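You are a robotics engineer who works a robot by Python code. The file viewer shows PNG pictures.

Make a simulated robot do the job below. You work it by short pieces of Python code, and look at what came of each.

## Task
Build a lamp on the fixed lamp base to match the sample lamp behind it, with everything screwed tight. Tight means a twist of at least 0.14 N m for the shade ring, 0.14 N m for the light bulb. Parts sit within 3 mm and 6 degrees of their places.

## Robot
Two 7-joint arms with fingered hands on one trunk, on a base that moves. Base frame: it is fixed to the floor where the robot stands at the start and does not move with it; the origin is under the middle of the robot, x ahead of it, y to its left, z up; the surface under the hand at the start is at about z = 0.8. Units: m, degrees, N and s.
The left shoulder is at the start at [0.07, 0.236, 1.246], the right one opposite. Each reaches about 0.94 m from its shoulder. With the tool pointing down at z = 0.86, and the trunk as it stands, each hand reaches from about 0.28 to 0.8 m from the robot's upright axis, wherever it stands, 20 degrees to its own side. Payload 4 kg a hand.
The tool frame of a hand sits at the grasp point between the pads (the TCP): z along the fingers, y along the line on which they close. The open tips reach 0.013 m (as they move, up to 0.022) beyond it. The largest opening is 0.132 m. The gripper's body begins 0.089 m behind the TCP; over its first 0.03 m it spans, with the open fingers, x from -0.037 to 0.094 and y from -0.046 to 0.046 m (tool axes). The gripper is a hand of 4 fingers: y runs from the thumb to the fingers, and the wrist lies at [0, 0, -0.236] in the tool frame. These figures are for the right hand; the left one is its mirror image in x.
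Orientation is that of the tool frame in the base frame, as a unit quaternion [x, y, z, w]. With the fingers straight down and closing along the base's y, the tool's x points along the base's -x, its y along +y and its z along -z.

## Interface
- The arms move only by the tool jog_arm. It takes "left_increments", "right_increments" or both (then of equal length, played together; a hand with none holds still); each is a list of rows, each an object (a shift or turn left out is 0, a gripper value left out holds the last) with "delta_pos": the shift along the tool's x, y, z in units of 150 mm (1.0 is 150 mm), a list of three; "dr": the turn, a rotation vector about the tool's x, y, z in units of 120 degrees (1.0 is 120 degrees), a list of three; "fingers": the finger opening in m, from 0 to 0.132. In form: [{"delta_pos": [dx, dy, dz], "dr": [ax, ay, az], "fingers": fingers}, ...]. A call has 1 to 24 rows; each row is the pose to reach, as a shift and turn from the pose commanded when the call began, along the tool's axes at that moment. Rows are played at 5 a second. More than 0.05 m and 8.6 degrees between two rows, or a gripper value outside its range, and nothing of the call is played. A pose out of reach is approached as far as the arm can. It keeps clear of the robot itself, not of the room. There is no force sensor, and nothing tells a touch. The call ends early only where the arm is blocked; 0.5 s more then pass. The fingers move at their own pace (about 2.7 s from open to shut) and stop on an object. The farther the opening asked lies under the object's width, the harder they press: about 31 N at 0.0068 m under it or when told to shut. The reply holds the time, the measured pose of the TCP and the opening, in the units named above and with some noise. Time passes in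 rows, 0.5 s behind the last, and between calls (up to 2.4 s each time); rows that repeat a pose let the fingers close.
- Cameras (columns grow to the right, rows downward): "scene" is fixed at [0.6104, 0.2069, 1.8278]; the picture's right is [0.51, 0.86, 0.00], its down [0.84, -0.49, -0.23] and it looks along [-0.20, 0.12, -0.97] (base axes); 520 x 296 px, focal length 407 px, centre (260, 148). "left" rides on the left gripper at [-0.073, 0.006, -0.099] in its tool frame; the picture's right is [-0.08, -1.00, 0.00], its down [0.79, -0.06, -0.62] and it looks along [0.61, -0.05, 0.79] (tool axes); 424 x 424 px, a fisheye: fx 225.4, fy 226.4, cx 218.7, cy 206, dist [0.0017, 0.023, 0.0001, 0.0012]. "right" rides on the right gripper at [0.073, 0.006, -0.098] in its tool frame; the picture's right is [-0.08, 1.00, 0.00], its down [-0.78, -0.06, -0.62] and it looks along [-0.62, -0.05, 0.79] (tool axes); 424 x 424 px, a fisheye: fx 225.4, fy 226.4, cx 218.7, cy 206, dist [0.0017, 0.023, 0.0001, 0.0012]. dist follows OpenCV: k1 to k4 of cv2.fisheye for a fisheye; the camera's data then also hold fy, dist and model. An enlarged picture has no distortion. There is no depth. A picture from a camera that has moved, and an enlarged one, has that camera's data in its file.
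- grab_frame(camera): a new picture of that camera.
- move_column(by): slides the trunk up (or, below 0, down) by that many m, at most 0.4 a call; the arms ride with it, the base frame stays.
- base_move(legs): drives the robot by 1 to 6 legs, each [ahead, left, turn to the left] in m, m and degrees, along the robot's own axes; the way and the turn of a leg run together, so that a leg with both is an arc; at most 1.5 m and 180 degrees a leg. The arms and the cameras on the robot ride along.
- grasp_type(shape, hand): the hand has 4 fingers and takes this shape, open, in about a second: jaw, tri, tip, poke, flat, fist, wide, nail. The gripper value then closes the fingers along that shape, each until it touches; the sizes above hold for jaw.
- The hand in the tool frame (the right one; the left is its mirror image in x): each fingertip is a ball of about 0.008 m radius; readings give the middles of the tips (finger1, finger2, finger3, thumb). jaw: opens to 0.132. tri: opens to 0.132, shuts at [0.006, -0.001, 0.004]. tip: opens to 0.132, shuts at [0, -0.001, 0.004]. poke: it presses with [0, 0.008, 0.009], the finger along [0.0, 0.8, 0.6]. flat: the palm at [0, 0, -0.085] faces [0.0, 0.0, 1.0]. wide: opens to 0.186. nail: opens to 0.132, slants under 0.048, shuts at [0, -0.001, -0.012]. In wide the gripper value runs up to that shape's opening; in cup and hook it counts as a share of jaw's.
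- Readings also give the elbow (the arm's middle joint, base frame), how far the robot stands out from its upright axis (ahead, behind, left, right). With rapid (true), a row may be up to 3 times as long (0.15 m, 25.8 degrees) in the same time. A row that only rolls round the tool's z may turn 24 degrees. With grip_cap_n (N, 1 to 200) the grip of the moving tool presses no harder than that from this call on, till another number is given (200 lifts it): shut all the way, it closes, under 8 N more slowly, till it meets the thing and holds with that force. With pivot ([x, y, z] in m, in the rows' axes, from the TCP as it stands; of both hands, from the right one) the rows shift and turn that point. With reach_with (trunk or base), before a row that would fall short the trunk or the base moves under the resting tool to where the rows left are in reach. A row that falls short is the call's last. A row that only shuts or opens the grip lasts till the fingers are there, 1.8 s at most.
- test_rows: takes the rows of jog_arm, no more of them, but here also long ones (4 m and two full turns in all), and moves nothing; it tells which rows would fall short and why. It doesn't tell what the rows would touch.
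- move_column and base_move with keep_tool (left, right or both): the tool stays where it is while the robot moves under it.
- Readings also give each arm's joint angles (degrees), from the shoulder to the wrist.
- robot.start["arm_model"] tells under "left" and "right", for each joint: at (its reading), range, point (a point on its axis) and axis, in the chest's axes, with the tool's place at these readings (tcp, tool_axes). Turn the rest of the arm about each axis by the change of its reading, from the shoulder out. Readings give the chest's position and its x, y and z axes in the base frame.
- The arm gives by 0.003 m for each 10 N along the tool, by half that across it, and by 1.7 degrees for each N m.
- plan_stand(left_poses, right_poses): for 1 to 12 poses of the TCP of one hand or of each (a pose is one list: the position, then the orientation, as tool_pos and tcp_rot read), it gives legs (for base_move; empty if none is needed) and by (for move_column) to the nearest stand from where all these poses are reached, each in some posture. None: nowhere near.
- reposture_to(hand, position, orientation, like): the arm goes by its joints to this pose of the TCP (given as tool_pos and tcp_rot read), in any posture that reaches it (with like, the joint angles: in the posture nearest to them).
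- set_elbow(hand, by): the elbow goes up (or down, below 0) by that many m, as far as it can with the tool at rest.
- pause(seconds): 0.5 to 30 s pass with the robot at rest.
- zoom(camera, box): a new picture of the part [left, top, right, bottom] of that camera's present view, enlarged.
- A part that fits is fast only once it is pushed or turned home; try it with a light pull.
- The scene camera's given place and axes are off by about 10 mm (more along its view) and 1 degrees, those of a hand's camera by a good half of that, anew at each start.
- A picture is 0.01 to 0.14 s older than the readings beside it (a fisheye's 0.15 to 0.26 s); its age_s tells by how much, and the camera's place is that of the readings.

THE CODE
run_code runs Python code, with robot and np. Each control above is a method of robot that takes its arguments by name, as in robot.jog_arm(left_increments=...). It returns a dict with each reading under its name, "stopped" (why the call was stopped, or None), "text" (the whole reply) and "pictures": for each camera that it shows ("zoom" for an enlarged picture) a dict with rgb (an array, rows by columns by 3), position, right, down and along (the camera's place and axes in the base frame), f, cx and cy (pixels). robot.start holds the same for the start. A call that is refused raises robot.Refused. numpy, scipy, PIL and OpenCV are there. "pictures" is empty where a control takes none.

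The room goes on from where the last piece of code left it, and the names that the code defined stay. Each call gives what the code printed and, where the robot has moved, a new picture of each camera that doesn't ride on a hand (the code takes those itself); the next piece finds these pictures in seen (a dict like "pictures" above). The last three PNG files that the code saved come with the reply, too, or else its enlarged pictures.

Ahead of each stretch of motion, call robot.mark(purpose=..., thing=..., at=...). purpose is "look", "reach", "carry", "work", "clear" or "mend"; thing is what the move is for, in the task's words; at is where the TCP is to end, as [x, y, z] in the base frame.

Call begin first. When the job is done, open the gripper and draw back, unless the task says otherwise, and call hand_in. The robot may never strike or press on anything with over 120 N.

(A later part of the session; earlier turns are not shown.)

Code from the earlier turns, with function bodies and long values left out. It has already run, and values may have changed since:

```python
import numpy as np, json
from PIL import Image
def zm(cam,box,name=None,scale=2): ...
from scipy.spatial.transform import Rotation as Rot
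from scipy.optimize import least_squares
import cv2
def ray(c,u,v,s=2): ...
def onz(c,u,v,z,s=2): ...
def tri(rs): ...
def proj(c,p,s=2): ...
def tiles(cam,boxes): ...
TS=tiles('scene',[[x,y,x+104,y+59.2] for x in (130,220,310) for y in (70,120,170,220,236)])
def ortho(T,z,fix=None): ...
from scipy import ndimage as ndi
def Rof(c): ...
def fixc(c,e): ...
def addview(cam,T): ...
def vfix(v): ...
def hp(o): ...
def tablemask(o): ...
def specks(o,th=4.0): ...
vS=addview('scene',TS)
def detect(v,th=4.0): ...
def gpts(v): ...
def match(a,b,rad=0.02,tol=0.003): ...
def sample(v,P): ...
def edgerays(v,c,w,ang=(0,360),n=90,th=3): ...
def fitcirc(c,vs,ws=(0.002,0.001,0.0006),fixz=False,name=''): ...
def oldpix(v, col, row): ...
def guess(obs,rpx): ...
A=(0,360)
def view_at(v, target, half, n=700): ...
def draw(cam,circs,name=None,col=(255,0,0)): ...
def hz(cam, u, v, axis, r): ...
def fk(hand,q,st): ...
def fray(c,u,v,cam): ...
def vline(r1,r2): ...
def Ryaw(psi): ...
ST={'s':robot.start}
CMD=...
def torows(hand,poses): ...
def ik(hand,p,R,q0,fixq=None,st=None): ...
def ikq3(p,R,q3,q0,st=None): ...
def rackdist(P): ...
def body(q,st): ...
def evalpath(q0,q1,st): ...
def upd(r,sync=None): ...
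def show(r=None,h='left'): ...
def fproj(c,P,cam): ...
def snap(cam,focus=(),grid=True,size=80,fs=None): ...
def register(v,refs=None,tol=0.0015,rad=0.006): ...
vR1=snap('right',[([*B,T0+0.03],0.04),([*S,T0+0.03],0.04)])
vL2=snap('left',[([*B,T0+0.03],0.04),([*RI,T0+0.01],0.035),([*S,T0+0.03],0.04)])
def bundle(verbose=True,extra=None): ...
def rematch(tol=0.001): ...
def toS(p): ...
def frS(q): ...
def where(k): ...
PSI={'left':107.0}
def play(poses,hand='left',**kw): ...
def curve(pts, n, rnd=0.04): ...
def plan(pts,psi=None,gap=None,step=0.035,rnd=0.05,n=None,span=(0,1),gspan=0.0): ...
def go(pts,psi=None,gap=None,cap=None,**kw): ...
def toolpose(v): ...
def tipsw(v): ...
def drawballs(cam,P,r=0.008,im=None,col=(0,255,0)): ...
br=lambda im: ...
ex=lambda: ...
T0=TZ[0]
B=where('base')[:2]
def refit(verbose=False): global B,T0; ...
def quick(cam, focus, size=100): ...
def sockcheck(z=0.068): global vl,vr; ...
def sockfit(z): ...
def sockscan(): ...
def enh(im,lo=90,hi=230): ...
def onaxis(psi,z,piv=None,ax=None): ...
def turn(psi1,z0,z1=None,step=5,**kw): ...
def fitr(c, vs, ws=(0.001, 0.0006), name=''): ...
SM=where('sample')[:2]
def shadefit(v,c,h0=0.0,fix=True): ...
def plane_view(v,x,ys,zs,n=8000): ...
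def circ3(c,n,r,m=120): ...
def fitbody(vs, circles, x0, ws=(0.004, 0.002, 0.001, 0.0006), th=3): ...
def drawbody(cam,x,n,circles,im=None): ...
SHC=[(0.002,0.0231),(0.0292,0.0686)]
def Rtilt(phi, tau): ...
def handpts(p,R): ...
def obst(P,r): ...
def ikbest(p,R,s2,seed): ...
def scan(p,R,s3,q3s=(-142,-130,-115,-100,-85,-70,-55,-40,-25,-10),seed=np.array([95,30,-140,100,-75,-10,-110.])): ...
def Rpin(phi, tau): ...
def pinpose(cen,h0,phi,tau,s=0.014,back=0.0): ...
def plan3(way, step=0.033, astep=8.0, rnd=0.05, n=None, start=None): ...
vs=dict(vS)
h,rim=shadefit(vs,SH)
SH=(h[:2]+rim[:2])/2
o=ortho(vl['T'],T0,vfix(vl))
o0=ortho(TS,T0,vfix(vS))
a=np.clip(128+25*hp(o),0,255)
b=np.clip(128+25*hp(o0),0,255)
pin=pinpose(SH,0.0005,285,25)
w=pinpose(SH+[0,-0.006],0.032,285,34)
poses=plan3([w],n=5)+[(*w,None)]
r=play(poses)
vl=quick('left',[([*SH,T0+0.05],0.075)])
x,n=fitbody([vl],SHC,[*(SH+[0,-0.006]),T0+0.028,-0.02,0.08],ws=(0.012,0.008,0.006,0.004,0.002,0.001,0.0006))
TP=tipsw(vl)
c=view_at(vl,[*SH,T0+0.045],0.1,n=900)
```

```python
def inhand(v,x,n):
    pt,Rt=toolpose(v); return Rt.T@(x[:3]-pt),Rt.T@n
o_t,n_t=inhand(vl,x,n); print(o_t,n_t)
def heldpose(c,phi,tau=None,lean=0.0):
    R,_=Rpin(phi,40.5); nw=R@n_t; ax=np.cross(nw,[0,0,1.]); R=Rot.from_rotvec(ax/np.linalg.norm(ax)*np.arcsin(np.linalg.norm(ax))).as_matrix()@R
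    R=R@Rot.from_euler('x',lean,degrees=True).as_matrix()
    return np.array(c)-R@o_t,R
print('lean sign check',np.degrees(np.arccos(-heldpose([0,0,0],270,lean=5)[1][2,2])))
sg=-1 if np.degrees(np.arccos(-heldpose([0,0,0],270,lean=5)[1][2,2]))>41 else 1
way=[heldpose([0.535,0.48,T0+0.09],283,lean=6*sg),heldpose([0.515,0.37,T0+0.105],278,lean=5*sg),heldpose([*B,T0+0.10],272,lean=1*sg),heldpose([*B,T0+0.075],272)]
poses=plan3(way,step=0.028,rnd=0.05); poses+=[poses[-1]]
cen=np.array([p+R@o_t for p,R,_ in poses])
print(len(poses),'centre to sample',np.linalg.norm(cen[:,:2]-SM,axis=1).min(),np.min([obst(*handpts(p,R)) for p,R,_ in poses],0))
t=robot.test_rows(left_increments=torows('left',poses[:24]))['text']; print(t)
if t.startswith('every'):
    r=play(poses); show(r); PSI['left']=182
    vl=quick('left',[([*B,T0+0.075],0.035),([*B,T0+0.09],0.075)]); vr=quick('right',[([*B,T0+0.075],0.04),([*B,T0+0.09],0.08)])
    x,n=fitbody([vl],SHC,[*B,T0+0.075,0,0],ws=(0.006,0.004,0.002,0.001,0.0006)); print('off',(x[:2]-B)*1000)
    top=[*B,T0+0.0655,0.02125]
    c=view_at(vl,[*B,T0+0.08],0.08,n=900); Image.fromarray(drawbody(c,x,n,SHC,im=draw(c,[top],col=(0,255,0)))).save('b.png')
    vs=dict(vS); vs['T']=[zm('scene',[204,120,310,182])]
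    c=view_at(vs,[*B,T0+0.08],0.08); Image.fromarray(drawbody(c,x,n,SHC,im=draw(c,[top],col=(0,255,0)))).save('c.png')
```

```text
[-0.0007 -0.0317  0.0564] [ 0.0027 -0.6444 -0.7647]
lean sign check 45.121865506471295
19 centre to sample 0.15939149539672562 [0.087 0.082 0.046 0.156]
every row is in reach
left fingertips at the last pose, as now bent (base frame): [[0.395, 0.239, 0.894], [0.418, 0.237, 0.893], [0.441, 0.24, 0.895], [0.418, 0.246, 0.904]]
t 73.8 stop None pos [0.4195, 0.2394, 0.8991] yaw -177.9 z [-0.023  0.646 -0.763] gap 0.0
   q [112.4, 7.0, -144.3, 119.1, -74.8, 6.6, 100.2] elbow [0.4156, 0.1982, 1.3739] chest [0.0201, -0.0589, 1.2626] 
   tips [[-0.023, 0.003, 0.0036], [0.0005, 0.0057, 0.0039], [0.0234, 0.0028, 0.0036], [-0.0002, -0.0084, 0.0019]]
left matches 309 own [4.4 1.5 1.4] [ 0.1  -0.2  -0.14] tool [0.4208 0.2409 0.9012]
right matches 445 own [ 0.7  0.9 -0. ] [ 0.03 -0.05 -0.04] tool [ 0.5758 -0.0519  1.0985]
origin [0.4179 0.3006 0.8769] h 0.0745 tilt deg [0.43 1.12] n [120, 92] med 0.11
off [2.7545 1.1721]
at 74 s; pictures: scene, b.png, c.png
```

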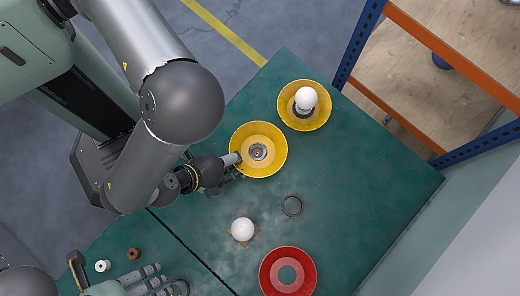

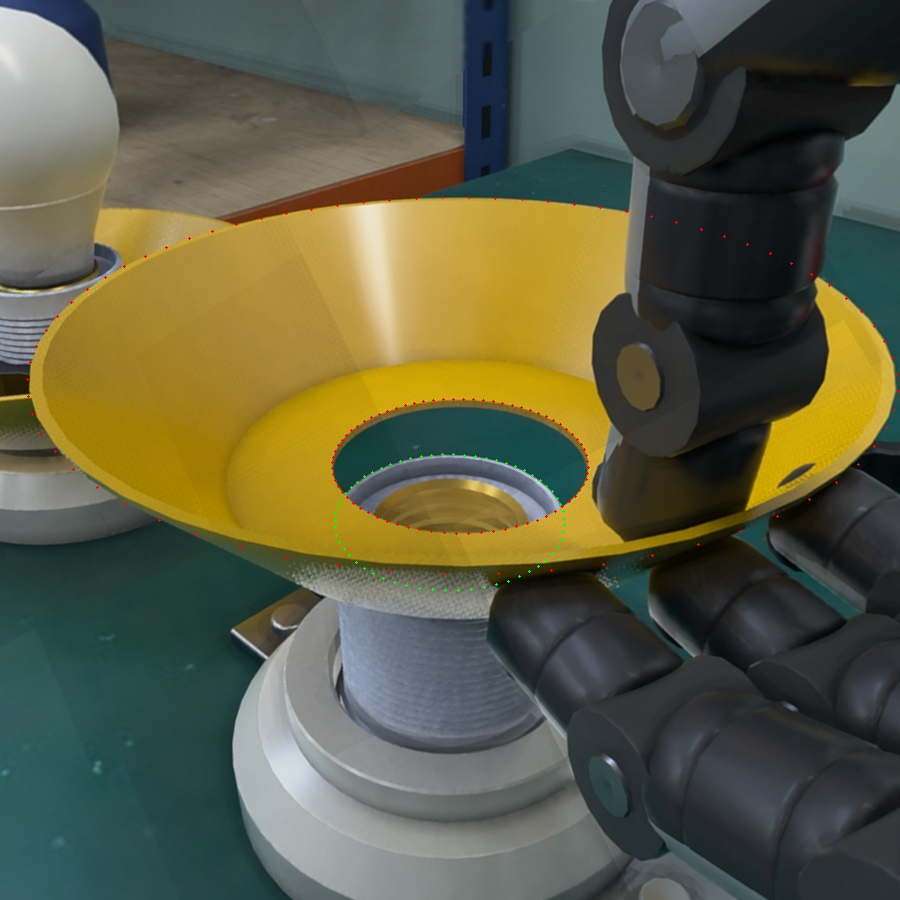

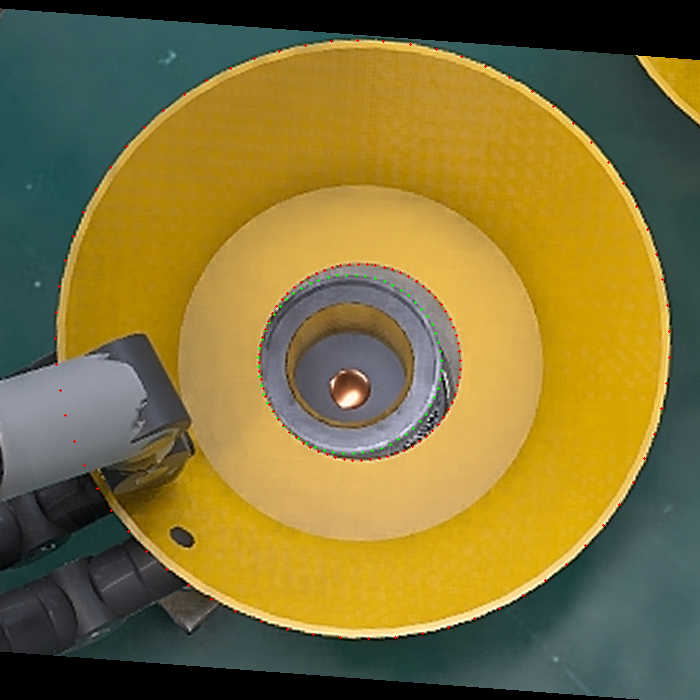

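```python
x,n=fitbody([vl,vs],SHC,x,ws=(0.001,0.0006)); e=x[:2]-B; print(e*1000)
p0,Rc=CMD['left'][0].copy(),CMD['left'][1]
d=np.r_[-e,T0+0.0685-x[2]]
r=play([(p0+d*[1,1,0.4],Rc,None),(p0+d,Rc,None),(p0+d,Rc,None)]); show(r)
def shadeover(h0):
    global vl,vs,x,n
    vl=quick('left',[([*B,T0+h0],0.035),([*B,T0+h0+0.015],0.075)]); vs=dict(vS); vs['T']=[zm('scene',[204,120,310,182])]
    x,n=fitbody([vl,vs],SHC,[*B,T0+h0,0,0],ws=(0.003,0.002,0.001,0.0006)); print('off',(x[:2]-B)*1000)
    top=[*B,T0+0.0655,0.02125]; ims=[]
    for v in (vl,vs):
        c=view_at(v,[*B,T0+h0+0.005],0.078); ims.append(drawbody(c,x,n,SHC,im=draw(c,[top],col=(0,255,0))))
    Image.fromarray(np.hstack(ims)).save('a.png')
shadeover(0.0685)
```

```text
origin [0.4179 0.3007 0.8769] h 0.0745 tilt deg [0.39 1.13] n [120, 91, 120, 108] med 0.10
[2.7498 1.3196]
t 74.5 stop None pos [0.4161, 0.2366, 0.8944] yaw -177.9 z [-0.025  0.646 -0.763] gap 0.0
   q [111.5, 6.6, -144.3, 119.2, -74.7, 6.1, 101.2] elbow [0.4163, 0.198, 1.3669] chest [0.0204, -0.059, 1.2626] 
   tips [[-0.023, 0.003, 0.0036], [0.0005, 0.0057, 0.0039], [0.0234, 0.0028, 0.0036], [-0.0002, -0.0084, 0.0019]]
left matches 262 own [ 3.5  2.2 -1.5] [-0.14 -0.02  0.02] tool [0.4172 0.2393 0.8985]
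origin [0.4143 0.2991 0.8731] h 0.0707 tilt deg [0.33 1.57] n [86, 42, 116, 104] med 0.12
off [-0.8734 -0.3192]
at 74 s; pictures: scene, a.png
```

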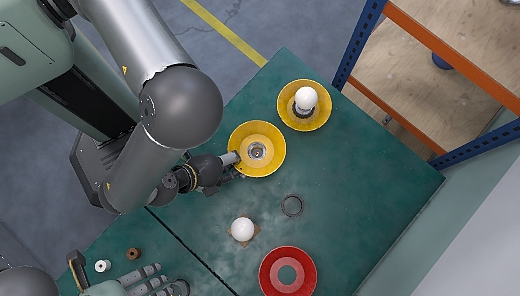

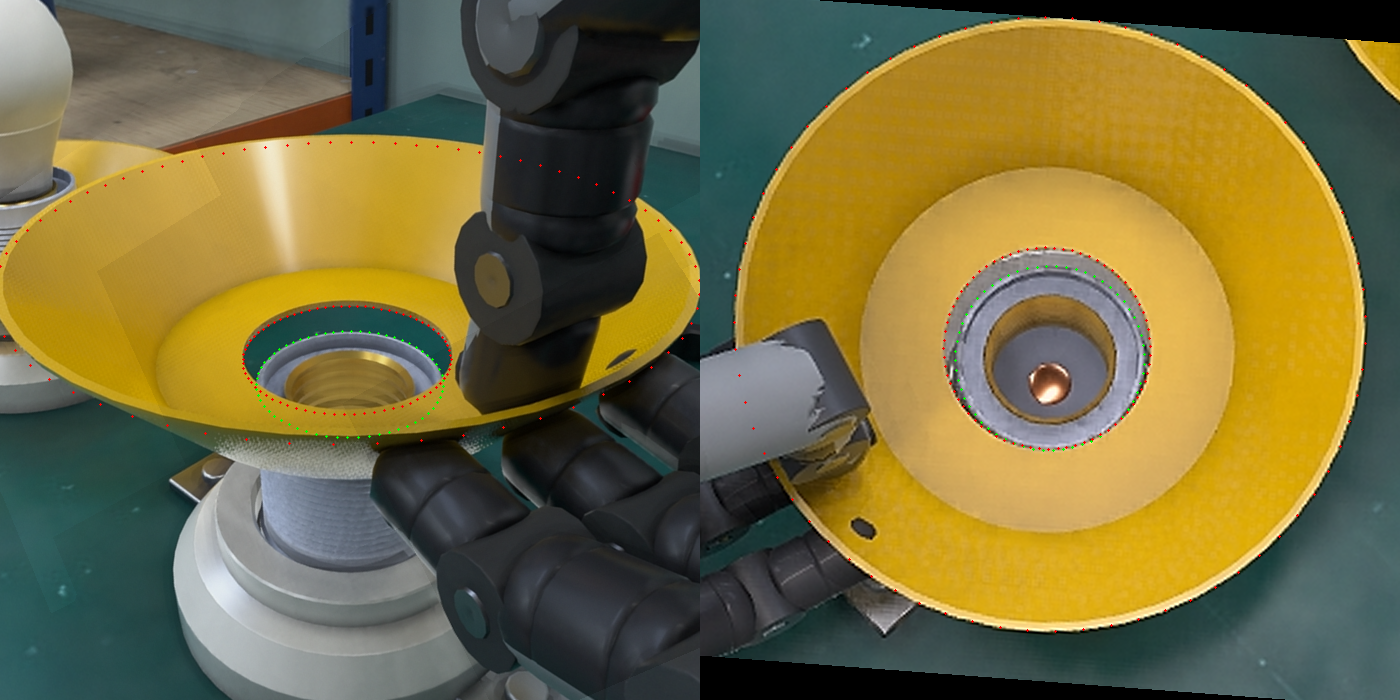

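```python
x1,n1=fitbody([vl],SHC,x,ws=(0.003,0.002,0.001,0.0006)); print((x1[:2]-B)*1000)
o2,n2=inhand(vl,x1,n1); print(o2,n2)
e=((x1[:2]-B)+(x[:2]-B))/2; print('e',e*1000)
p0,Rc=CMD['left'][0].copy(),CMD['left'][1]
r=play([(p0+[-0.6*e[0],-0.6*e[1],-dz],Rc,None) for dz in (0.002,0.006,0.011,0.018,0.025,0.031,0.035,0.037,0.037)]); show(r)
shadeover(0.0315)
```

```text
origin [0.4144 0.2992 0.8746] h 0.0722 tilt deg [0.54 1.39] n [118, 93] med 0.10
[-0.7637 -0.2121]
[-0.0007 -0.0304  0.0569] [ 0.0114 -0.6632 -0.7484]
e [-0.8185 -0.2657]
t 76.5 stop None pos [0.416, 0.2367, 0.8567] yaw -177.9 z [-0.025  0.646 -0.763] gap 0.0
   q [106.5, 5.0, -146.4, 115.1, -73.0, 3.4, 101.5] elbow [0.4259, 0.1881, 1.336] chest [0.0196, -0.0592, 1.261] 
   tips [[-0.023, 0.003, 0.0036], [0.0005, 0.0057, 0.0039], [0.0234, 0.0028, 0.0036], [-0.0002, -0.0084, 0.0019]]
left matches 206 own [1.1 1.2 0.2] [0.08 0.08 0.12] tool [0.4181 0.2394 0.8589]
origin [0.4153 0.2996 0.8352] h 0.0328 tilt deg [0.03 1.22] n [91, 109, 92, 113] med 0.15
off [0.1668 0.1514]
at 77 s; pictures: scene, a.png
```

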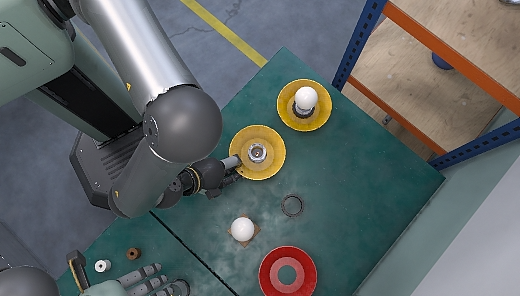

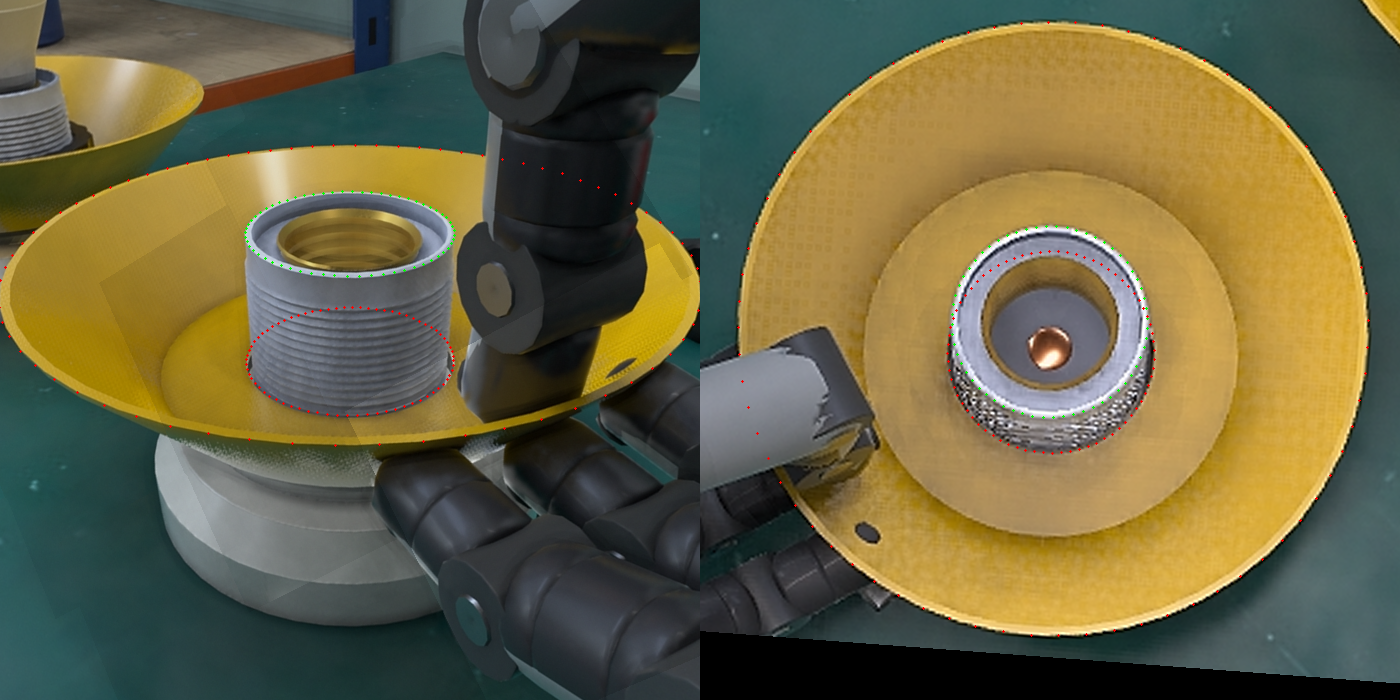

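```python
p0,Rc=CMD['left'][0].copy(),CMD['left'][1]; p1=p0+[0,0,-0.0022]
r=play([(p1,Rc,None)])
pbk=p1-Rc[:,2]*0.04
robot.mark(purpose='clear',thing='yellow shade',at=[float(x) for x in pbk])
r=play([(p1,Rc,0.016)]+[(p1-Rc[:,2]*d,Rc,None) for d in (0.004,0.013,0.026,0.04)]); show(r)
vs=dict(vS); vs['T']=[zm('scene',[204,120,310,182])]
h,rim=shadefit(vs,B,0.030); print('off',(h[:2]-B)*1000,(rim[:2]-B)*1000)
Image.fromarray(draw(view_at(vs,[*B,T0+0.045],0.08),[h,rim])).save('a.png')
RI=where('ring')[:2]
Rr=Ryaw(225)
way=[([0.435,0.235,T0+0.145],Rpin(285,18)[0]),([0.53,0.31,T0+0.135],Ryaw(218)),([*RI,T0+0.10],Rr),([*RI,T0+0.05],Rr)]
poses=plan3(way,step=0.035,astep=8.2,rnd=0.05)
print(len(poses),np.min([obst(*handpts(p,R)) for p,R,_ in poses],0),robot.test_rows(left_increments=torows('left',poses))['text'])
def lampdist(P,r):
    rr=np.linalg.norm(P[:,:2]-B,axis=1); return (np.hypot(np.maximum(rr-0.069,0),np.maximum(P[:,2]-T0-0.066,0))-r).min()
print([round(lampdist(*handpts(p,R)),3) for p,R,_ in poses])
```

```text
t 79.6 stop None pos [0.4171, 0.2117, 0.8855] yaw -177.9 z [-0.025  0.647 -0.762] gap 0.015
   q [109.6, 3.5, -142.3, 116.6, -75.6, 8.0, 102.6] elbow [0.4211, 0.1772, 1.3559] chest [0.0194, -0.0595, 1.261] 
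   tips [[-0.023, 0.0164, 0.0048], [-0.0001, 0.016, 0.0062], [0.0235, 0.0166, 0.0052], [0.0002, -0.0168, 0.0048]]
hole [0.4155 0.3003 0.8344 0.0223] dia 0.0447 h 0.0320 n [62] med 0.15
rim [0.4147 0.3    0.8616 0.0685] dia 0.1370 h 0.0592 n [89] med 0.08
off [0.2987 0.9134] [-0.4963  0.5322]
15 [0.148 0.123 0.05  0.185] every row is in reach
left fingertips at the last pose, as now bent (base frame): [[0.562, 0.285, 0.847], [0.578, 0.301, 0.846], [0.594, 0.318, 0.847], [0.555, 0.325, 0.848]]
[np.float64(0.019), np.float64(0.024), np.float64(0.034), np.float64(0.047), np.float64(0.056), np.float64(0.059), np.float64(0.059), np.float64(0.058), np.float64(0.06), np.float64(0.064), np.float64(0.065), np.float64(0.06), np.float64(0.056), np.float64(0.055), np.float64(0.051)]
at 80 s; pictures: scene, a.png
```

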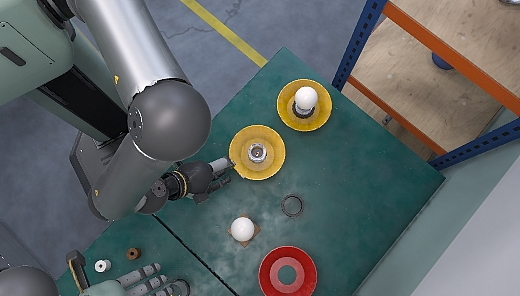

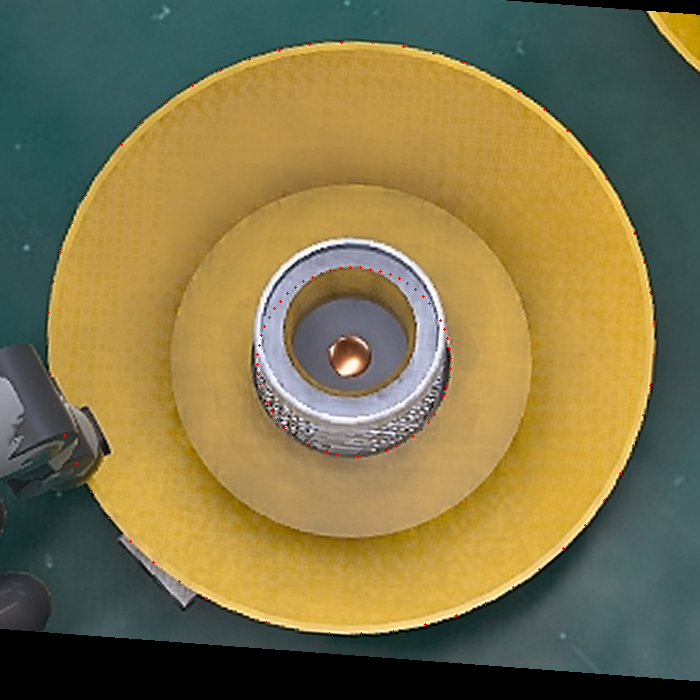

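```python
robot.mark(purpose='reach',thing='shade ring',at=[float(RI[0]),float(RI[1]),float(T0+0.015)])
poses=[(p,R,0.074 if i>=3 else None) for i,(p,R,_) in enumerate(poses)]; poses+=[poses[-1]]
r=play(poses); show(r); PSI['left']=225
vl=quick('left',[([*RI,T0+0.01],0.035)])
ro=fitcirc([*RI,T0+0.0138,0.0282],[(vl,A),(vS,A),(vL2,A)],name='ring outer'); ri=fitcirc([*RI,T0+0.0138,0.0229],[(vl,A),(vS,A),(vL2,A)],ws=(0.001,0.0006),name='ring inner')
TP=tipsw(vl); print(TP-[*ri[:2],T0], CMD['left'][0])
c=view_at(vl,[*RI,T0+0.02],0.06); c['rgb']=br(c['rgb']); Image.fromarray(drawballs(c,TP,im=draw(c,[ro,ri]))).save('a.png')
```

```text
t 82.9 stop None pos [0.5664, 0.3136, 0.8519] yaw -135.1 z [-0.004 -0.002 -1.   ] gap 0.0738
   q [101.7, 48.9, -126.4, 88.5, -62.5, 8.3, 84.1] elbow [0.3318, 0.4234, 1.2936] chest [0.0201, -0.0567, 1.2601] 
   tips [[-0.0238, 0.0452, 0.0056], [-0.0002, 0.0448, 0.0045], [0.0231, 0.044, 0.0058], [0.0003, -0.0457, 0.0036]]
left matches 45 own [ 1.3  3.6 -0.6] [ 0.21 -0.24  0.42] tool [0.5666 0.3154 0.8542]
ring outer [0.5665 0.3126 0.8163 0.0282] dia 0.0563 h 0.0139 n [59, 86, 82] med 0.29
ring inner [0.5665 0.313  0.8169 0.0226] dia 0.0453 h 0.0145 n [33, 84, 78] med 0.23
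[[ 0.0148 -0.0466  0.0465]
 [ 0.0314 -0.0298  0.0474]
 [ 0.0475 -0.0129  0.0459]
 [-0.0316  0.0352  0.0481]] [0.5665 0.3127 0.8524]
at 83 s; pictures: scene, a.png
```

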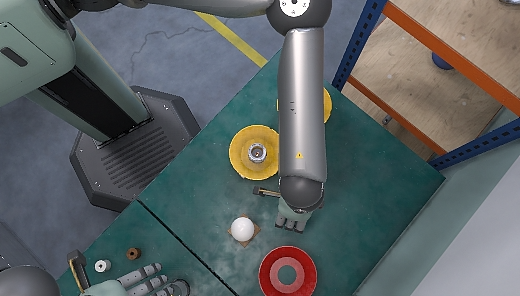

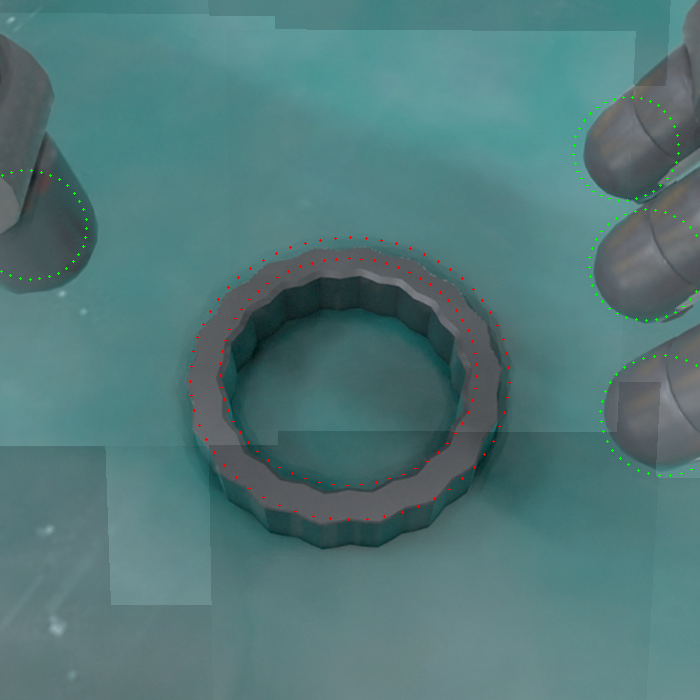

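```python
pg=np.r_[0.5665,0.3125,T0+0.0145]-Rr@np.array([0,-0.001,0])
poses=plan3([(pg,Rr)],n=5)+[(pg,Rr,0.0)]
r=play(poses,grip_cap_n=15); show(r)
vl=quick('left',[([*RI,T0+0.01],0.035)])
RC=[(0.0138,0.0282),(0.0138,0.0229)]
x,n=fitbody([vl],RC,[*RI,T0,0,0],ws=(0.002,0.001,0.0008),th=2)
TP=tipsw(vl); print(TP-[*x[:2],T0])
c=view_at(vl,[*RI,T0+0.01],0.05); c['rgb']=br(c['rgb']); Image.fromarray(drawballs(c,TP,im=drawbody(c,x,n,RC))).save('a.png')
```

```text
t 85.8 stop None pos [0.5674, 0.3135, 0.8179] yaw -135.1 z [-0.003 -0.003 -1.   ] gap 0.0495
   q [97.0, 47.6, -126.3, 85.5, -59.0, 7.0, 83.2] elbow [0.3394, 0.4155, 1.2708] chest [0.02, -0.0567, 1.2601] 
   tips [[-0.0229, 0.0269, 0.0051], [-0.0002, 0.0357, 0.0041], [0.0235, 0.0257, 0.0055], [-0.0007, -0.0383, 0.0038]]
left matches 161 own [ 1.   0.6 -0.3] [-0.09 -0.11 -0.02] tool [0.5669 0.3143 0.8183]
origin [0.567  0.3141 0.8012] h -0.0012 tilt deg [-0.53 -0.61] n [111, 100] med 0.28
[[ 0.0026 -0.0351  0.011 ]
 [ 0.0249 -0.0253  0.0119]
 [ 0.0346 -0.0015  0.0104]
 [-0.0277  0.0268  0.0121]]
at 86 s; pictures: scene, a.png
```

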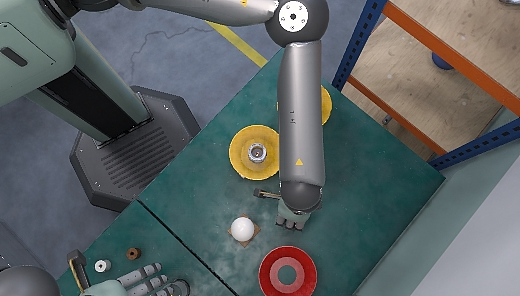

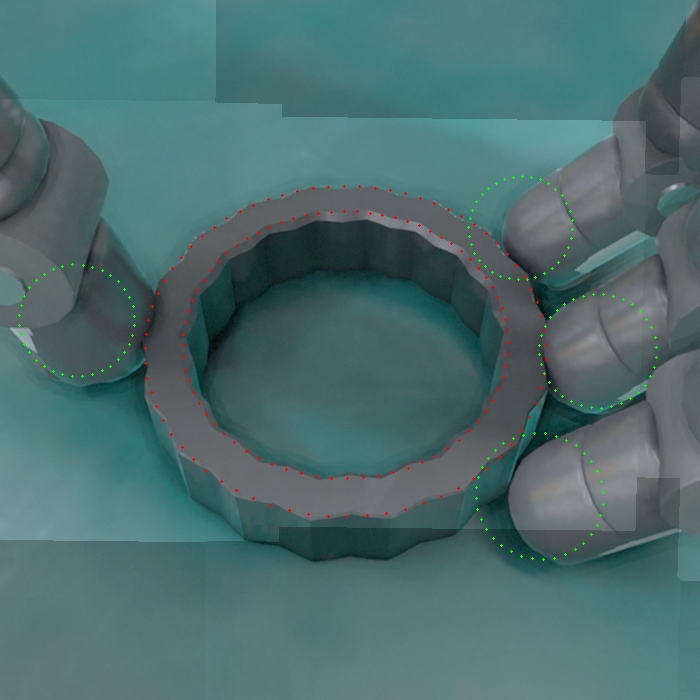

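```python
robot.mark(purpose='carry',thing='shade ring',at=[float(B[0]),float(B[1]),float(T0+0.06)])
poses=plan3([(pg+[0,0,0.04],Ryaw(232))],n=5)
r=play(poses); show(r); PSI['left']=232
def handview(focus_t,rad):
    # a view placed by the readings alone: good for things in the hand
    s=ST['s']; p=np.array(s['left_tool_pos']); R=Rot.from_quat(s['left_tcp_rot']).as_matrix()
    return snap('left',[(p+R@np.array(focus_t),rad)],grid=False)
v=handview([0,0,0.008],0.036); pt,Rt=toolpose(v)
x,n=fitbody([v],RC,[*(pt+Rt@[0,-0.001,0.016]),0,0],ws=(0.004,0.002,0.001,0.0008),th=2); o_t,n_t=inhand(v,x,n); print(o_t,n_t)
c=view_at(v,x[:3]+[0,0,0.01],0.045); c['rgb']=br(c['rgb']); Image.fromarray(drawballs(c,tipsw(v),im=drawbody(c,x,n,RC))).save('a.png')
```

```text
t 87.1 stop None pos [0.5663, 0.3111, 0.8569] yaw -128.2 z [-0.005  0.002 -1.   ] gap 0.0454
   q [100.6, 49.4, -123.6, 88.2, -64.8, 7.5, 90.3] elbow [0.3312, 0.4211, 1.2878] chest [0.02, -0.0567, 1.2601] 
   tips [[-0.0224, 0.025, 0.0047], [-0.0011, 0.0321, 0.0051], [0.0221, 0.0243, 0.0052], [0.0002, -0.0364, 0.0037]]
origin [0.5685 0.3151 0.8375] h 0.0351 tilt deg [-1.15 -4.15] n [102, 106] med 0.35
[ 0.0029 -0.0011  0.0199] [-0.0706  0.0249 -0.9972]
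at 87 s; pictures: scene, a.png
```

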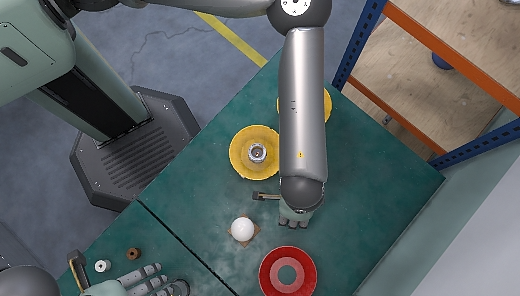

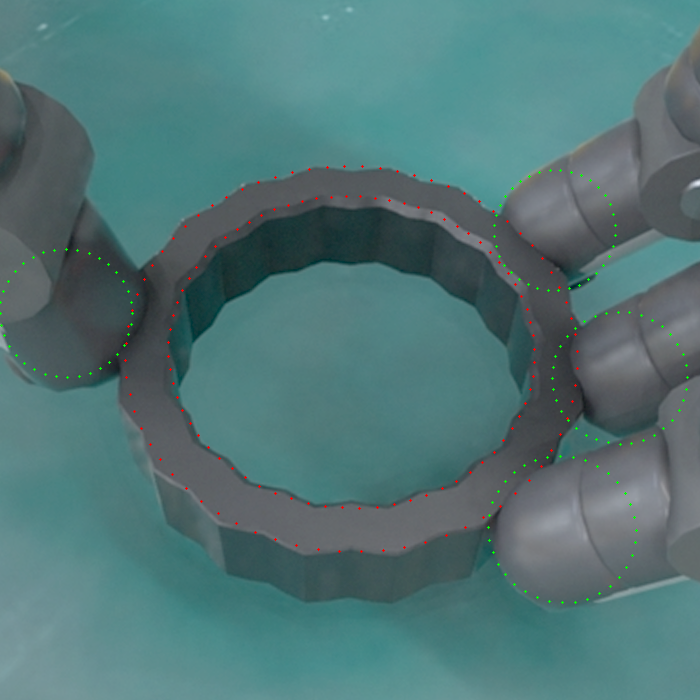

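```python
def ringedges(v,x,phase,M,w,which=('to','ti','bo','bi'),th=1.5,skip=None):
    n=np.r_[x[3:5],1]; n/=np.linalg.norm(n); o=vfix(v)(v['T'][0])['position']; E=[]
    _,U=circ3([0,0,0],n,1,192); a=np.linspace(0,2*np.pi,192,endpoint=False); tocam=(o-x[:3]); tocam-=n*(tocam@n); tocam/=np.linalg.norm(tocam)
    for k in which:
        hh=M['h'] if k[0]=='t' else 0.0; r0,a1=M[k[1]]; rr=r0+a1*np.cos(16*(a-phase))
        ok=np.ones(192,bool) if k[0]=='t' else ((U@tocam>0.45) if k[1]=='o' else (U@tocam<-0.55))
        s=np.arange(-w-0.0005,w+0.0005,0.0001); P=x[:3]+n*hh+U[:,None]*(rr[:,None]+s[None])[...,None]
        if skip is not None:
            for tp in skip: ok&=np.linalg.norm(P[:,len(s)//2,:2]-tp[:2],axis=1)>0.013
        I=sample(v,P); I=255*(I/255)**0.55; G=np.linalg.norm(ndi.gaussian_filter1d(I,2.0,axis=1,order=1),axis=2)*5; D=[]
        for i in np.nonzero(ok)[0]:
            if np.isnan(G[i]).any(): continue
            j=G[i,5:-5].argmax()+5
            if G[i,j]>th*3 and G[i,j]>=G[i,j-1] and G[i,j]>=G[i,j+1]: D.append(P[i,j]-o)
        if D: E.append((o,np.array(D),k))
    return E
def ringres(E,x,phase,M):
    n=np.r_[x[3:5],1]; n/=np.linalg.norm(n); u=np.cross([0,1,0],n); u/=np.linalg.norm(u); w=np.cross(n,u); r=[]
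    for o,d,k in E:
        c=x[:3]+n*(M['h'] if k[0]=='t' else 0); p=o+d*(((c-o)@n)/(d@n))[:,None]-c; a=np.arctan2(p@w,p@u); r0,a1=M[k[1]]
        r.append(np.linalg.norm(p,axis=1)-r0-a1*np.cos(16*(a-phase)))
    return np.concatenate(r)
RM=dict(h=0.014,o=(0.028,0.0004),i=(0.0226,0.0004))
def ringfit(vs_,x0,ws=(0.002,0.001,0.0006),which=('to','ti','bo','bi'),skip=None,free=False,level=False,fixz=False,M=None):
    global RM
    M=dict(M or RM); x=np.array(x0,float); ph=0.0
    for it,w in enumerate(ws):
        Mm=dict(M) if it else dict(M,o=(M['o'][0],0),i=(M['i'][0],0))
        E=sum([ringedges(v,x,ph,Mm,w,which,skip=skip) for v in vs_],[]); z0=x[2]
        def un(y): return y[:5],y[5],(dict(h=y[6],o=(y[7],y[8]),i=(y[9],y[10])) if free else M)
        f=lambda y: np.r_[ringres(E,*un(y)),y[3:5]*(10 if level else 0),(y[2]-z0)*(100 if fixz else 0)]
        best=None
        for p0_ in ([ph] if it>1 else np.arange(4)*np.pi/32):
            y0=np.r_[x,p0_,[M['h'],*M['o'],*M['i']] if free else []]
            s=least_squares(f,y0,loss='cauchy',f_scale=max(w/3,0.0002),x_scale=np.r_[[.001]*3,.02,.02,.02,[.001]*(5 if free else 0)])
            if best is None or s.cost<best.cost: best=s
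        x,ph,M=un(best.x)
    n=np.r_[x[3:5],1]; n/=np.linalg.norm(n)
    print('ring',x[:3],'h %.4f'%(x[2]-T0),'tilt',np.round(np.degrees(np.arctan(x[3:5])),2),'phase %.1f'%(np.degrees(ph)%22.5),'n',[len(e[1]) for e in E],'med %.2f'%(1000*np.median(abs(best.fun))))
    return x,n,ph,M
def drawring(c,x,ph,im=None):
    im=c['rgb'].copy() if im is None else im; n=np.r_[x[3:5],1]; n/=np.linalg.norm(n); _,U=circ3([0,0,0],n,1,128); a=np.linspace(0,2*np.pi,128,endpoint=False)
    for hh,k,col in ((RM['h'],'o',(255,0,0)),(RM['h'],'i',(255,0,0)),(0,'o',(255,255,0)),(0,'i',(255,255,0))):
        for u,v_ in proj(c,x[:3]+n*hh+U*(RM[k][0]+RM[k][1]*np.cos(16*(a-ph)))[:,None],1): cv2.circle(im,(int(u),int(v_)),1,col,-1)
    return im
_,_,ph0,RM=ringfit([vL2,vR1,vS],[*RI,T0,0,0],ws=(0.001,0.0008,0.0006),free=True,level=True); print(RM)
x,n,ph,_=ringfit([v],[*(pt+Rt@[0,-0.001,0.017]),0,0],ws=(0.003,0.002,0.001,0.0006),skip=tipsw(v)); o_t,n_t=inhand(v,x,n); print(o_t,n_t)
c=view_at(v,x[:3]+[0,0,0.01],0.04); c['rgb']=br(c['rgb']); Image.fromarray(drawring(c,x,ph)).save('a.png')
```

```text
ring [0.5665 0.3129 0.8029] h 0.0005 tilt [-0. -0.] phase 4.1 n [168, 162, 64, 58, 169, 101, 63, 53, 176, 163, 59, 47] med 0.24
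{'h': np.float64(0.012939243974347606), 'o': (np.float64(0.028161491188679076), np.float64(-3.828622538142751e-05)), 'i': (np.float64(0.022353952975046863), np.float64(0.00015634424834685105))}
ring [0.5672 0.3132 0.8402] h 0.0378 tilt [ 0.65 -2.75] phase 20.7 n [72, 119, 33, 48] med 0.23
[ 0.0006 -0.0009  0.0171] [-0.032   0.0343 -0.9989]
at 87 s; pictures: a.png
```

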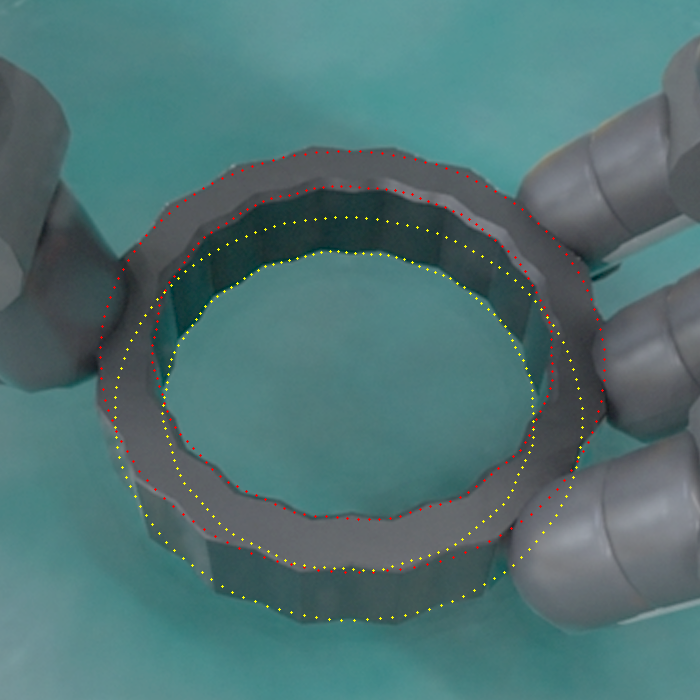

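```python
import inspect
NF=18
def ringedges(v,x,phase,M,w,which=('to','ti','bo','bi'),th=1.5,skip=None):
    n=np.r_[x[3:5],1]; n/=np.linalg.norm(n); o=vfix(v)(v['T'][0])['position']; E=[]
    _,U=circ3([0,0,0],n,1,216); a=np.linspace(0,2*np.pi,216,endpoint=False); tocam=(o-x[:3]); tocam-=n*(tocam@n); tocam/=np.linalg.norm(tocam)
    for k in which:
        hh=M['h'] if k[0]=='t' else 0.0; rr=prof(a-phase,M[k[1]])
        ok=np.ones(216,bool) if k[0]=='t' else ((U@tocam>0.45) if k[1]=='o' else (U@tocam<-0.55))
        s=np.arange(-w-0.0005,w+0.0005,0.0001); P=x[:3]+n*hh+U[:,None]*(rr[:,None]+s[None])[...,None]
        if skip is not None:
            for tp in skip: ok&=np.linalg.norm(P[:,len(s)//2,:2]-tp[:2],axis=1)>0.013
        I=sample(v,P); I=255*(I/255)**0.55; G=np.linalg.norm(ndi.gaussian_filter1d(I,2.0,axis=1,order=1),axis=2)*5; D=[]
        for i in np.nonzero(ok)[0]:
            if np.isnan(G[i]).any(): continue
            j=G[i,5:-5].argmax()+5
            if G[i,j]>th*3 and G[i,j]>=G[i,j-1] and G[i,j]>=G[i,j+1]: D.append(P[i,j]-o)
        if D: E.append((o,np.array(D),k))
    return E
def prof(a,m): return m[0]+m[1]*np.cos(NF*a)
def ringres(E,x,phase,M):
    n=np.r_[x[3:5],1]; n/=np.linalg.norm(n); u=np.cross([0,1,0],n); u/=np.linalg.norm(u); w=np.cross(n,u); r=[]
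    for o,d,k in E:
        c=x[:3]+n*(M['h'] if k[0]=='t' else 0); p=o+d*(((c-o)@n)/(d@n))[:,None]-c; a=np.arctan2(p@w,p@u)
        r.append(np.linalg.norm(p,axis=1)-prof(a-phase,M[k[1]]))
    return np.concatenate(r)
def drawring(c,x,ph,im=None):
    im=c['rgb'].copy() if im is None else im; n=np.r_[x[3:5],1]; n/=np.linalg.norm(n); _,U=circ3([0,0,0],n,1,144); a=np.linspace(0,2*np.pi,144,endpoint=False)
    for hh,k,col in ((RM['h'],'o',(255,0,0)),(RM['h'],'i',(255,0,0)),(0,'o',(255,255,0)),(0,'i',(255,255,0))):
        for u,v_ in proj(c,x[:3]+n*hh+U*prof(a-ph,RM[k])[:,None],1): cv2.circle(im,(int(u),int(v_)),1,col,-1)
    return im
RM=dict(h=0.014,o=(0.028,0.0004),i=(0.0226,0.0004))
_,_,ph0,RM=ringfit([vL2,vR1,vS],[*RI,T0,0,0],ws=(0.001,0.0008,0.0006,0.0005),free=True,level=True); print(RM)
x,n,ph,_=ringfit([v],[*(pt+Rt@[0,-0.001,0.017]),0,0],ws=(0.003,0.002,0.001,0.0006),skip=tipsw(v)); o_t,n_t=inhand(v,x,n); print(o_t,n_t)
c=view_at(v,x[:3]+[0,0,0.01],0.04); c['rgb']=br(c['rgb']); Image.fromarray(drawring(c,x,ph)).save('a.png')
```

```text
ring [0.5667 0.3128 0.8027] h 0.0003 tilt [ 0. -0.] phase 0.8 n [210, 182, 72, 56, 210, 120, 76, 67, 205, 198, 72, 16] med 0.13
{'h': np.float64(0.013294709803428428), 'o': (np.float64(0.02810819828267482), np.float64(0.0004470785128907715)), 'i': (np.float64(0.022757059433932098), np.float64(0.00038770404202763826))}
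ring [0.5661 0.3111 0.8435] h 0.0411 tilt [ 1.67 -0.48] phase 7.9 n [114, 138, 50, 57] med 0.14
[-0.0016 -0.0004  0.0138] [ 0.0101  0.0238 -0.9997]
at 87 s; pictures: a.png
```

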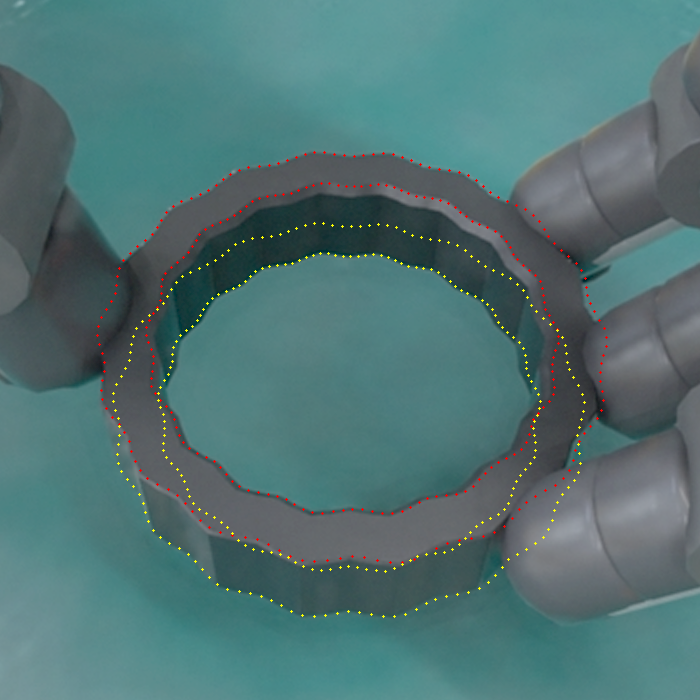

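```python
RO=np.array([-0.0002,-0.001,0.0156])
def ringpose(psi,hb,ax):
    R=Ryaw(psi); return np.r_[ax,T0+hb]-R@RO,R
AX=B-[0.0,0.0007]
w1=ringpose(250,0.10,RI+[-0.02,0]); w2=ringpose(288,0.10,AX); w3=ringpose(290,0.074,AX)
poses=plan3([w1,w2,w3],step=0.03,rnd=0.04); poses+=[poses[-1]]*2
print(len(poses),np.min([obst(*handpts(p,R)) for p,R,_ in poses],0),robot.test_rows(left_increments=torows('left',poses))['text'])
r=play(poses); show(r); PSI['left']=290
def ringcheck(hb,right=True,skipr=True,name='a.png',ws=(0.003,0.002,0.001,0.0006)):
    global vl,vr,x,ph
    vl=quick('left',[([*B,T0+hb+0.007],0.036)]); V=[vl]
    if right: vr=quick('right',[([*B,T0+hb+0.007],0.04)]); V.append(vr)
    pt,Rt=toolpose(vl); g=pt+Rt@RO; print('ring by tool: off',np.round((g[:2]-B)*1000,1),'h %.4f'%(g[2]-T0),'tilt',np.round(np.degrees(Rt[:2,2]),2))
    x,n,ph,_=ringfit([vl],[*B,T0+hb,0,0] if hb<0.06 else [*g,0,0],ws=ws,skip=tipsw(vl),which=('to','ti','bo')); print('   off',np.round((x[:2]-B)*1000,1))
    ims=[]
    for v in V:
        c=view_at(v,[*B,T0+hb],0.048); c['rgb']=br(c['rgb']); ims.append(drawring(c,x,ph,im=draw(c,[[*B,T0+0.0655,0.02125]],col=(0,255,0))))
    Image.fromarray(np.hstack(ims)).save(name)
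ringcheck(0.074)
```

```text
14 [0.11  0.073 0.057 0.182] every row is in reach
left fingertips at the last pose, as now bent (base frame): [[0.447, 0.286, 0.887], [0.446, 0.31, 0.887], [0.431, 0.329, 0.886], [0.382, 0.287, 0.889]]
t 90.0 stop None pos [0.4174, 0.2997, 0.8929] yaw -70.1 z [-0.006  0.002 -1.   ] gap 0.0454
   q [105.6, 70.2, -119.3, 123.1, -75.1, -3.5, 161.0] elbow [0.225, 0.4915, 1.2859] chest [0.0199, -0.0581, 1.2595] 
   tips [[-0.0224, 0.025, 0.0047], [-0.0011, 0.0321, 0.0051], [0.0221, 0.0243, 0.0052], [0.0002, -0.0364, 0.0037]]
left matches 207 own [ 0.9  1.8 -0.6] [ 0.04 -0.01  0.04] tool [0.4162 0.3008 0.8932]
right matches 446 own [-0.3 -0.2 -0.1] [ 0.02 -0.    0.  ] tool [ 0.5758 -0.0513  1.0984]
ring by tool: off [0.1 0.8] h 0.0752 tilt [-0.33  0.04]
ring [0.416  0.2992 0.8791] h 0.0767 tilt [0.89 0.61] phase 6.1 n [117, 152, 52] med 0.09
   off [ 0.8 -0.2]
at 90 s; pictures: scene, a.png
```

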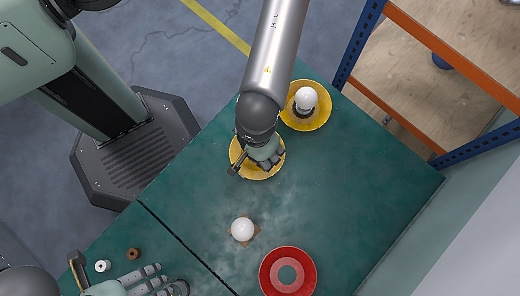

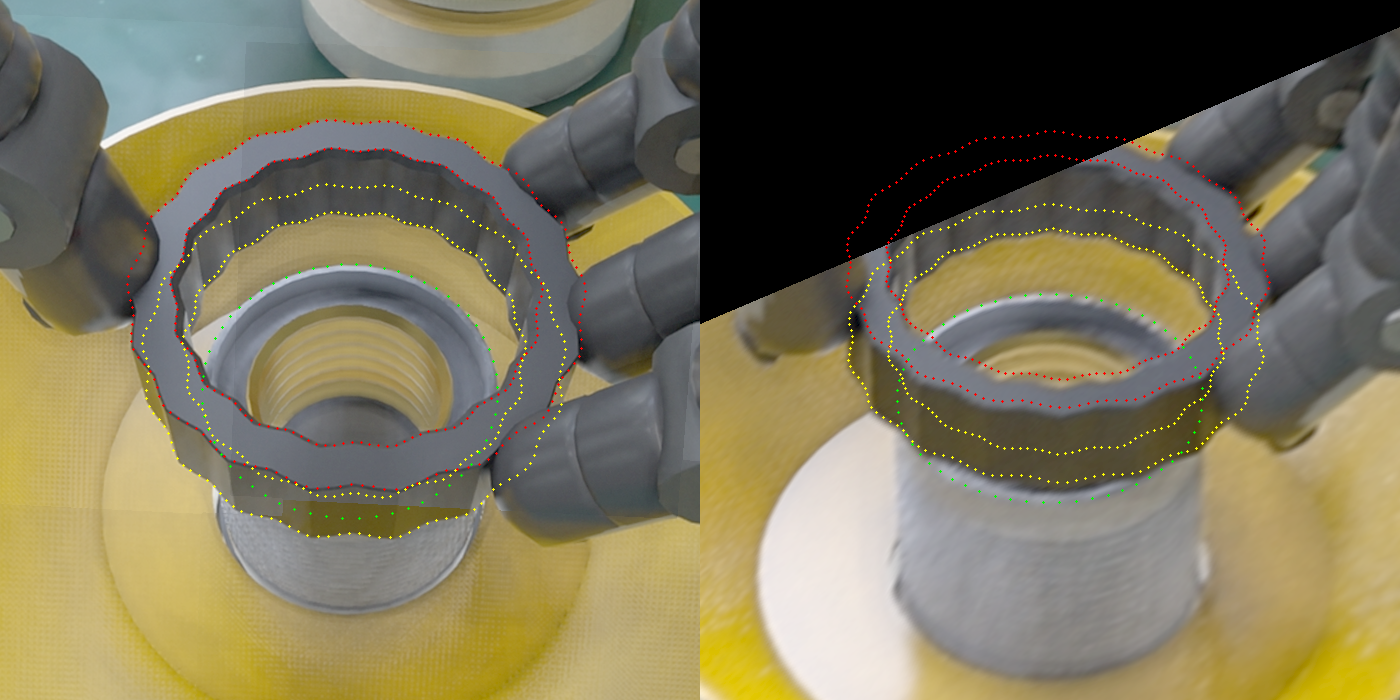

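```python
AX=AX-[0.0005,0.0004]
for hs in ((0.071,0.067,0.0635,0.061),(0.058,0.055),(0.052,0.049),(0.046,0.043),(0.040,0.037)):
    r=play([ringpose(290,hb,AX) for hb in hs]); lag=r['left_tool_pos'][2]-CMD['left'][0][2]
    print(hs[-1],'lag %.4f'%lag,r['left_tool_pos'],r['left_fingertips'])
    if lag>0.003: break
HB=hs[-1]
ringcheck(HB+lag)
```

```text
0.061 lag 0.0011 [0.4161, 0.2992, 0.8801] [[-0.0224, 0.025, 0.0047], [-0.0011, 0.0321, 0.0051], [0.0237, 0.0243, 0.0051], [0.0002, -0.0364, 0.0037]]
0.055 lag 0.0008 [0.4156, 0.2987, 0.8738] [[-0.0224, 0.025, 0.0047], [-0.0011, 0.0321, 0.0051], [0.0226, 0.0245, 0.0064], [0.0002, -0.0364, 0.0037]]
0.049 lag -0.0003 [0.4163, 0.2984, 0.8667] [[-0.0224, 0.025, 0.0047], [-0.0011, 0.0321, 0.0051], [0.0226, 0.0245, 0.0064], [0.0002, -0.0364, 0.0037]]
0.043 lag 0.0021 [0.4156, 0.3004, 0.8631] [[-0.0224, 0.025, 0.0047], [-0.0011, 0.0321, 0.0051], [0.0226, 0.0245, 0.0064], [0.0002, -0.0364, 0.0037]]
0.037 lag -0.0007 [0.4156, 0.2998, 0.8543] [[-0.0224, 0.025, 0.0047], [-0.0006, 0.0333, 0.0052], [0.0226, 0.0245, 0.0064], [0.0002, -0.0364, 0.0037]]
left matches 30 own [ 1.3  2.1 -0.3] [-0.04  0.34  0.02] tool [0.4145 0.2996 0.8556]
right matches 444 own [-0.4 -0.3 -0.4] [ 0.02  0.   -0.  ] tool [ 0.5757 -0.0514  1.0983]
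ring by tool: off [-1.7 -0.3] h 0.0377 tilt [-0.53  0.1 ]
ring [0.4154 0.298  0.8421] h 0.0397 tilt [0.55 0.57] phase 1.7 n [100, 121, 45] med 0.21
   off [ 0.2 -1.5]
at 94 s; pictures: scene, a.png
```

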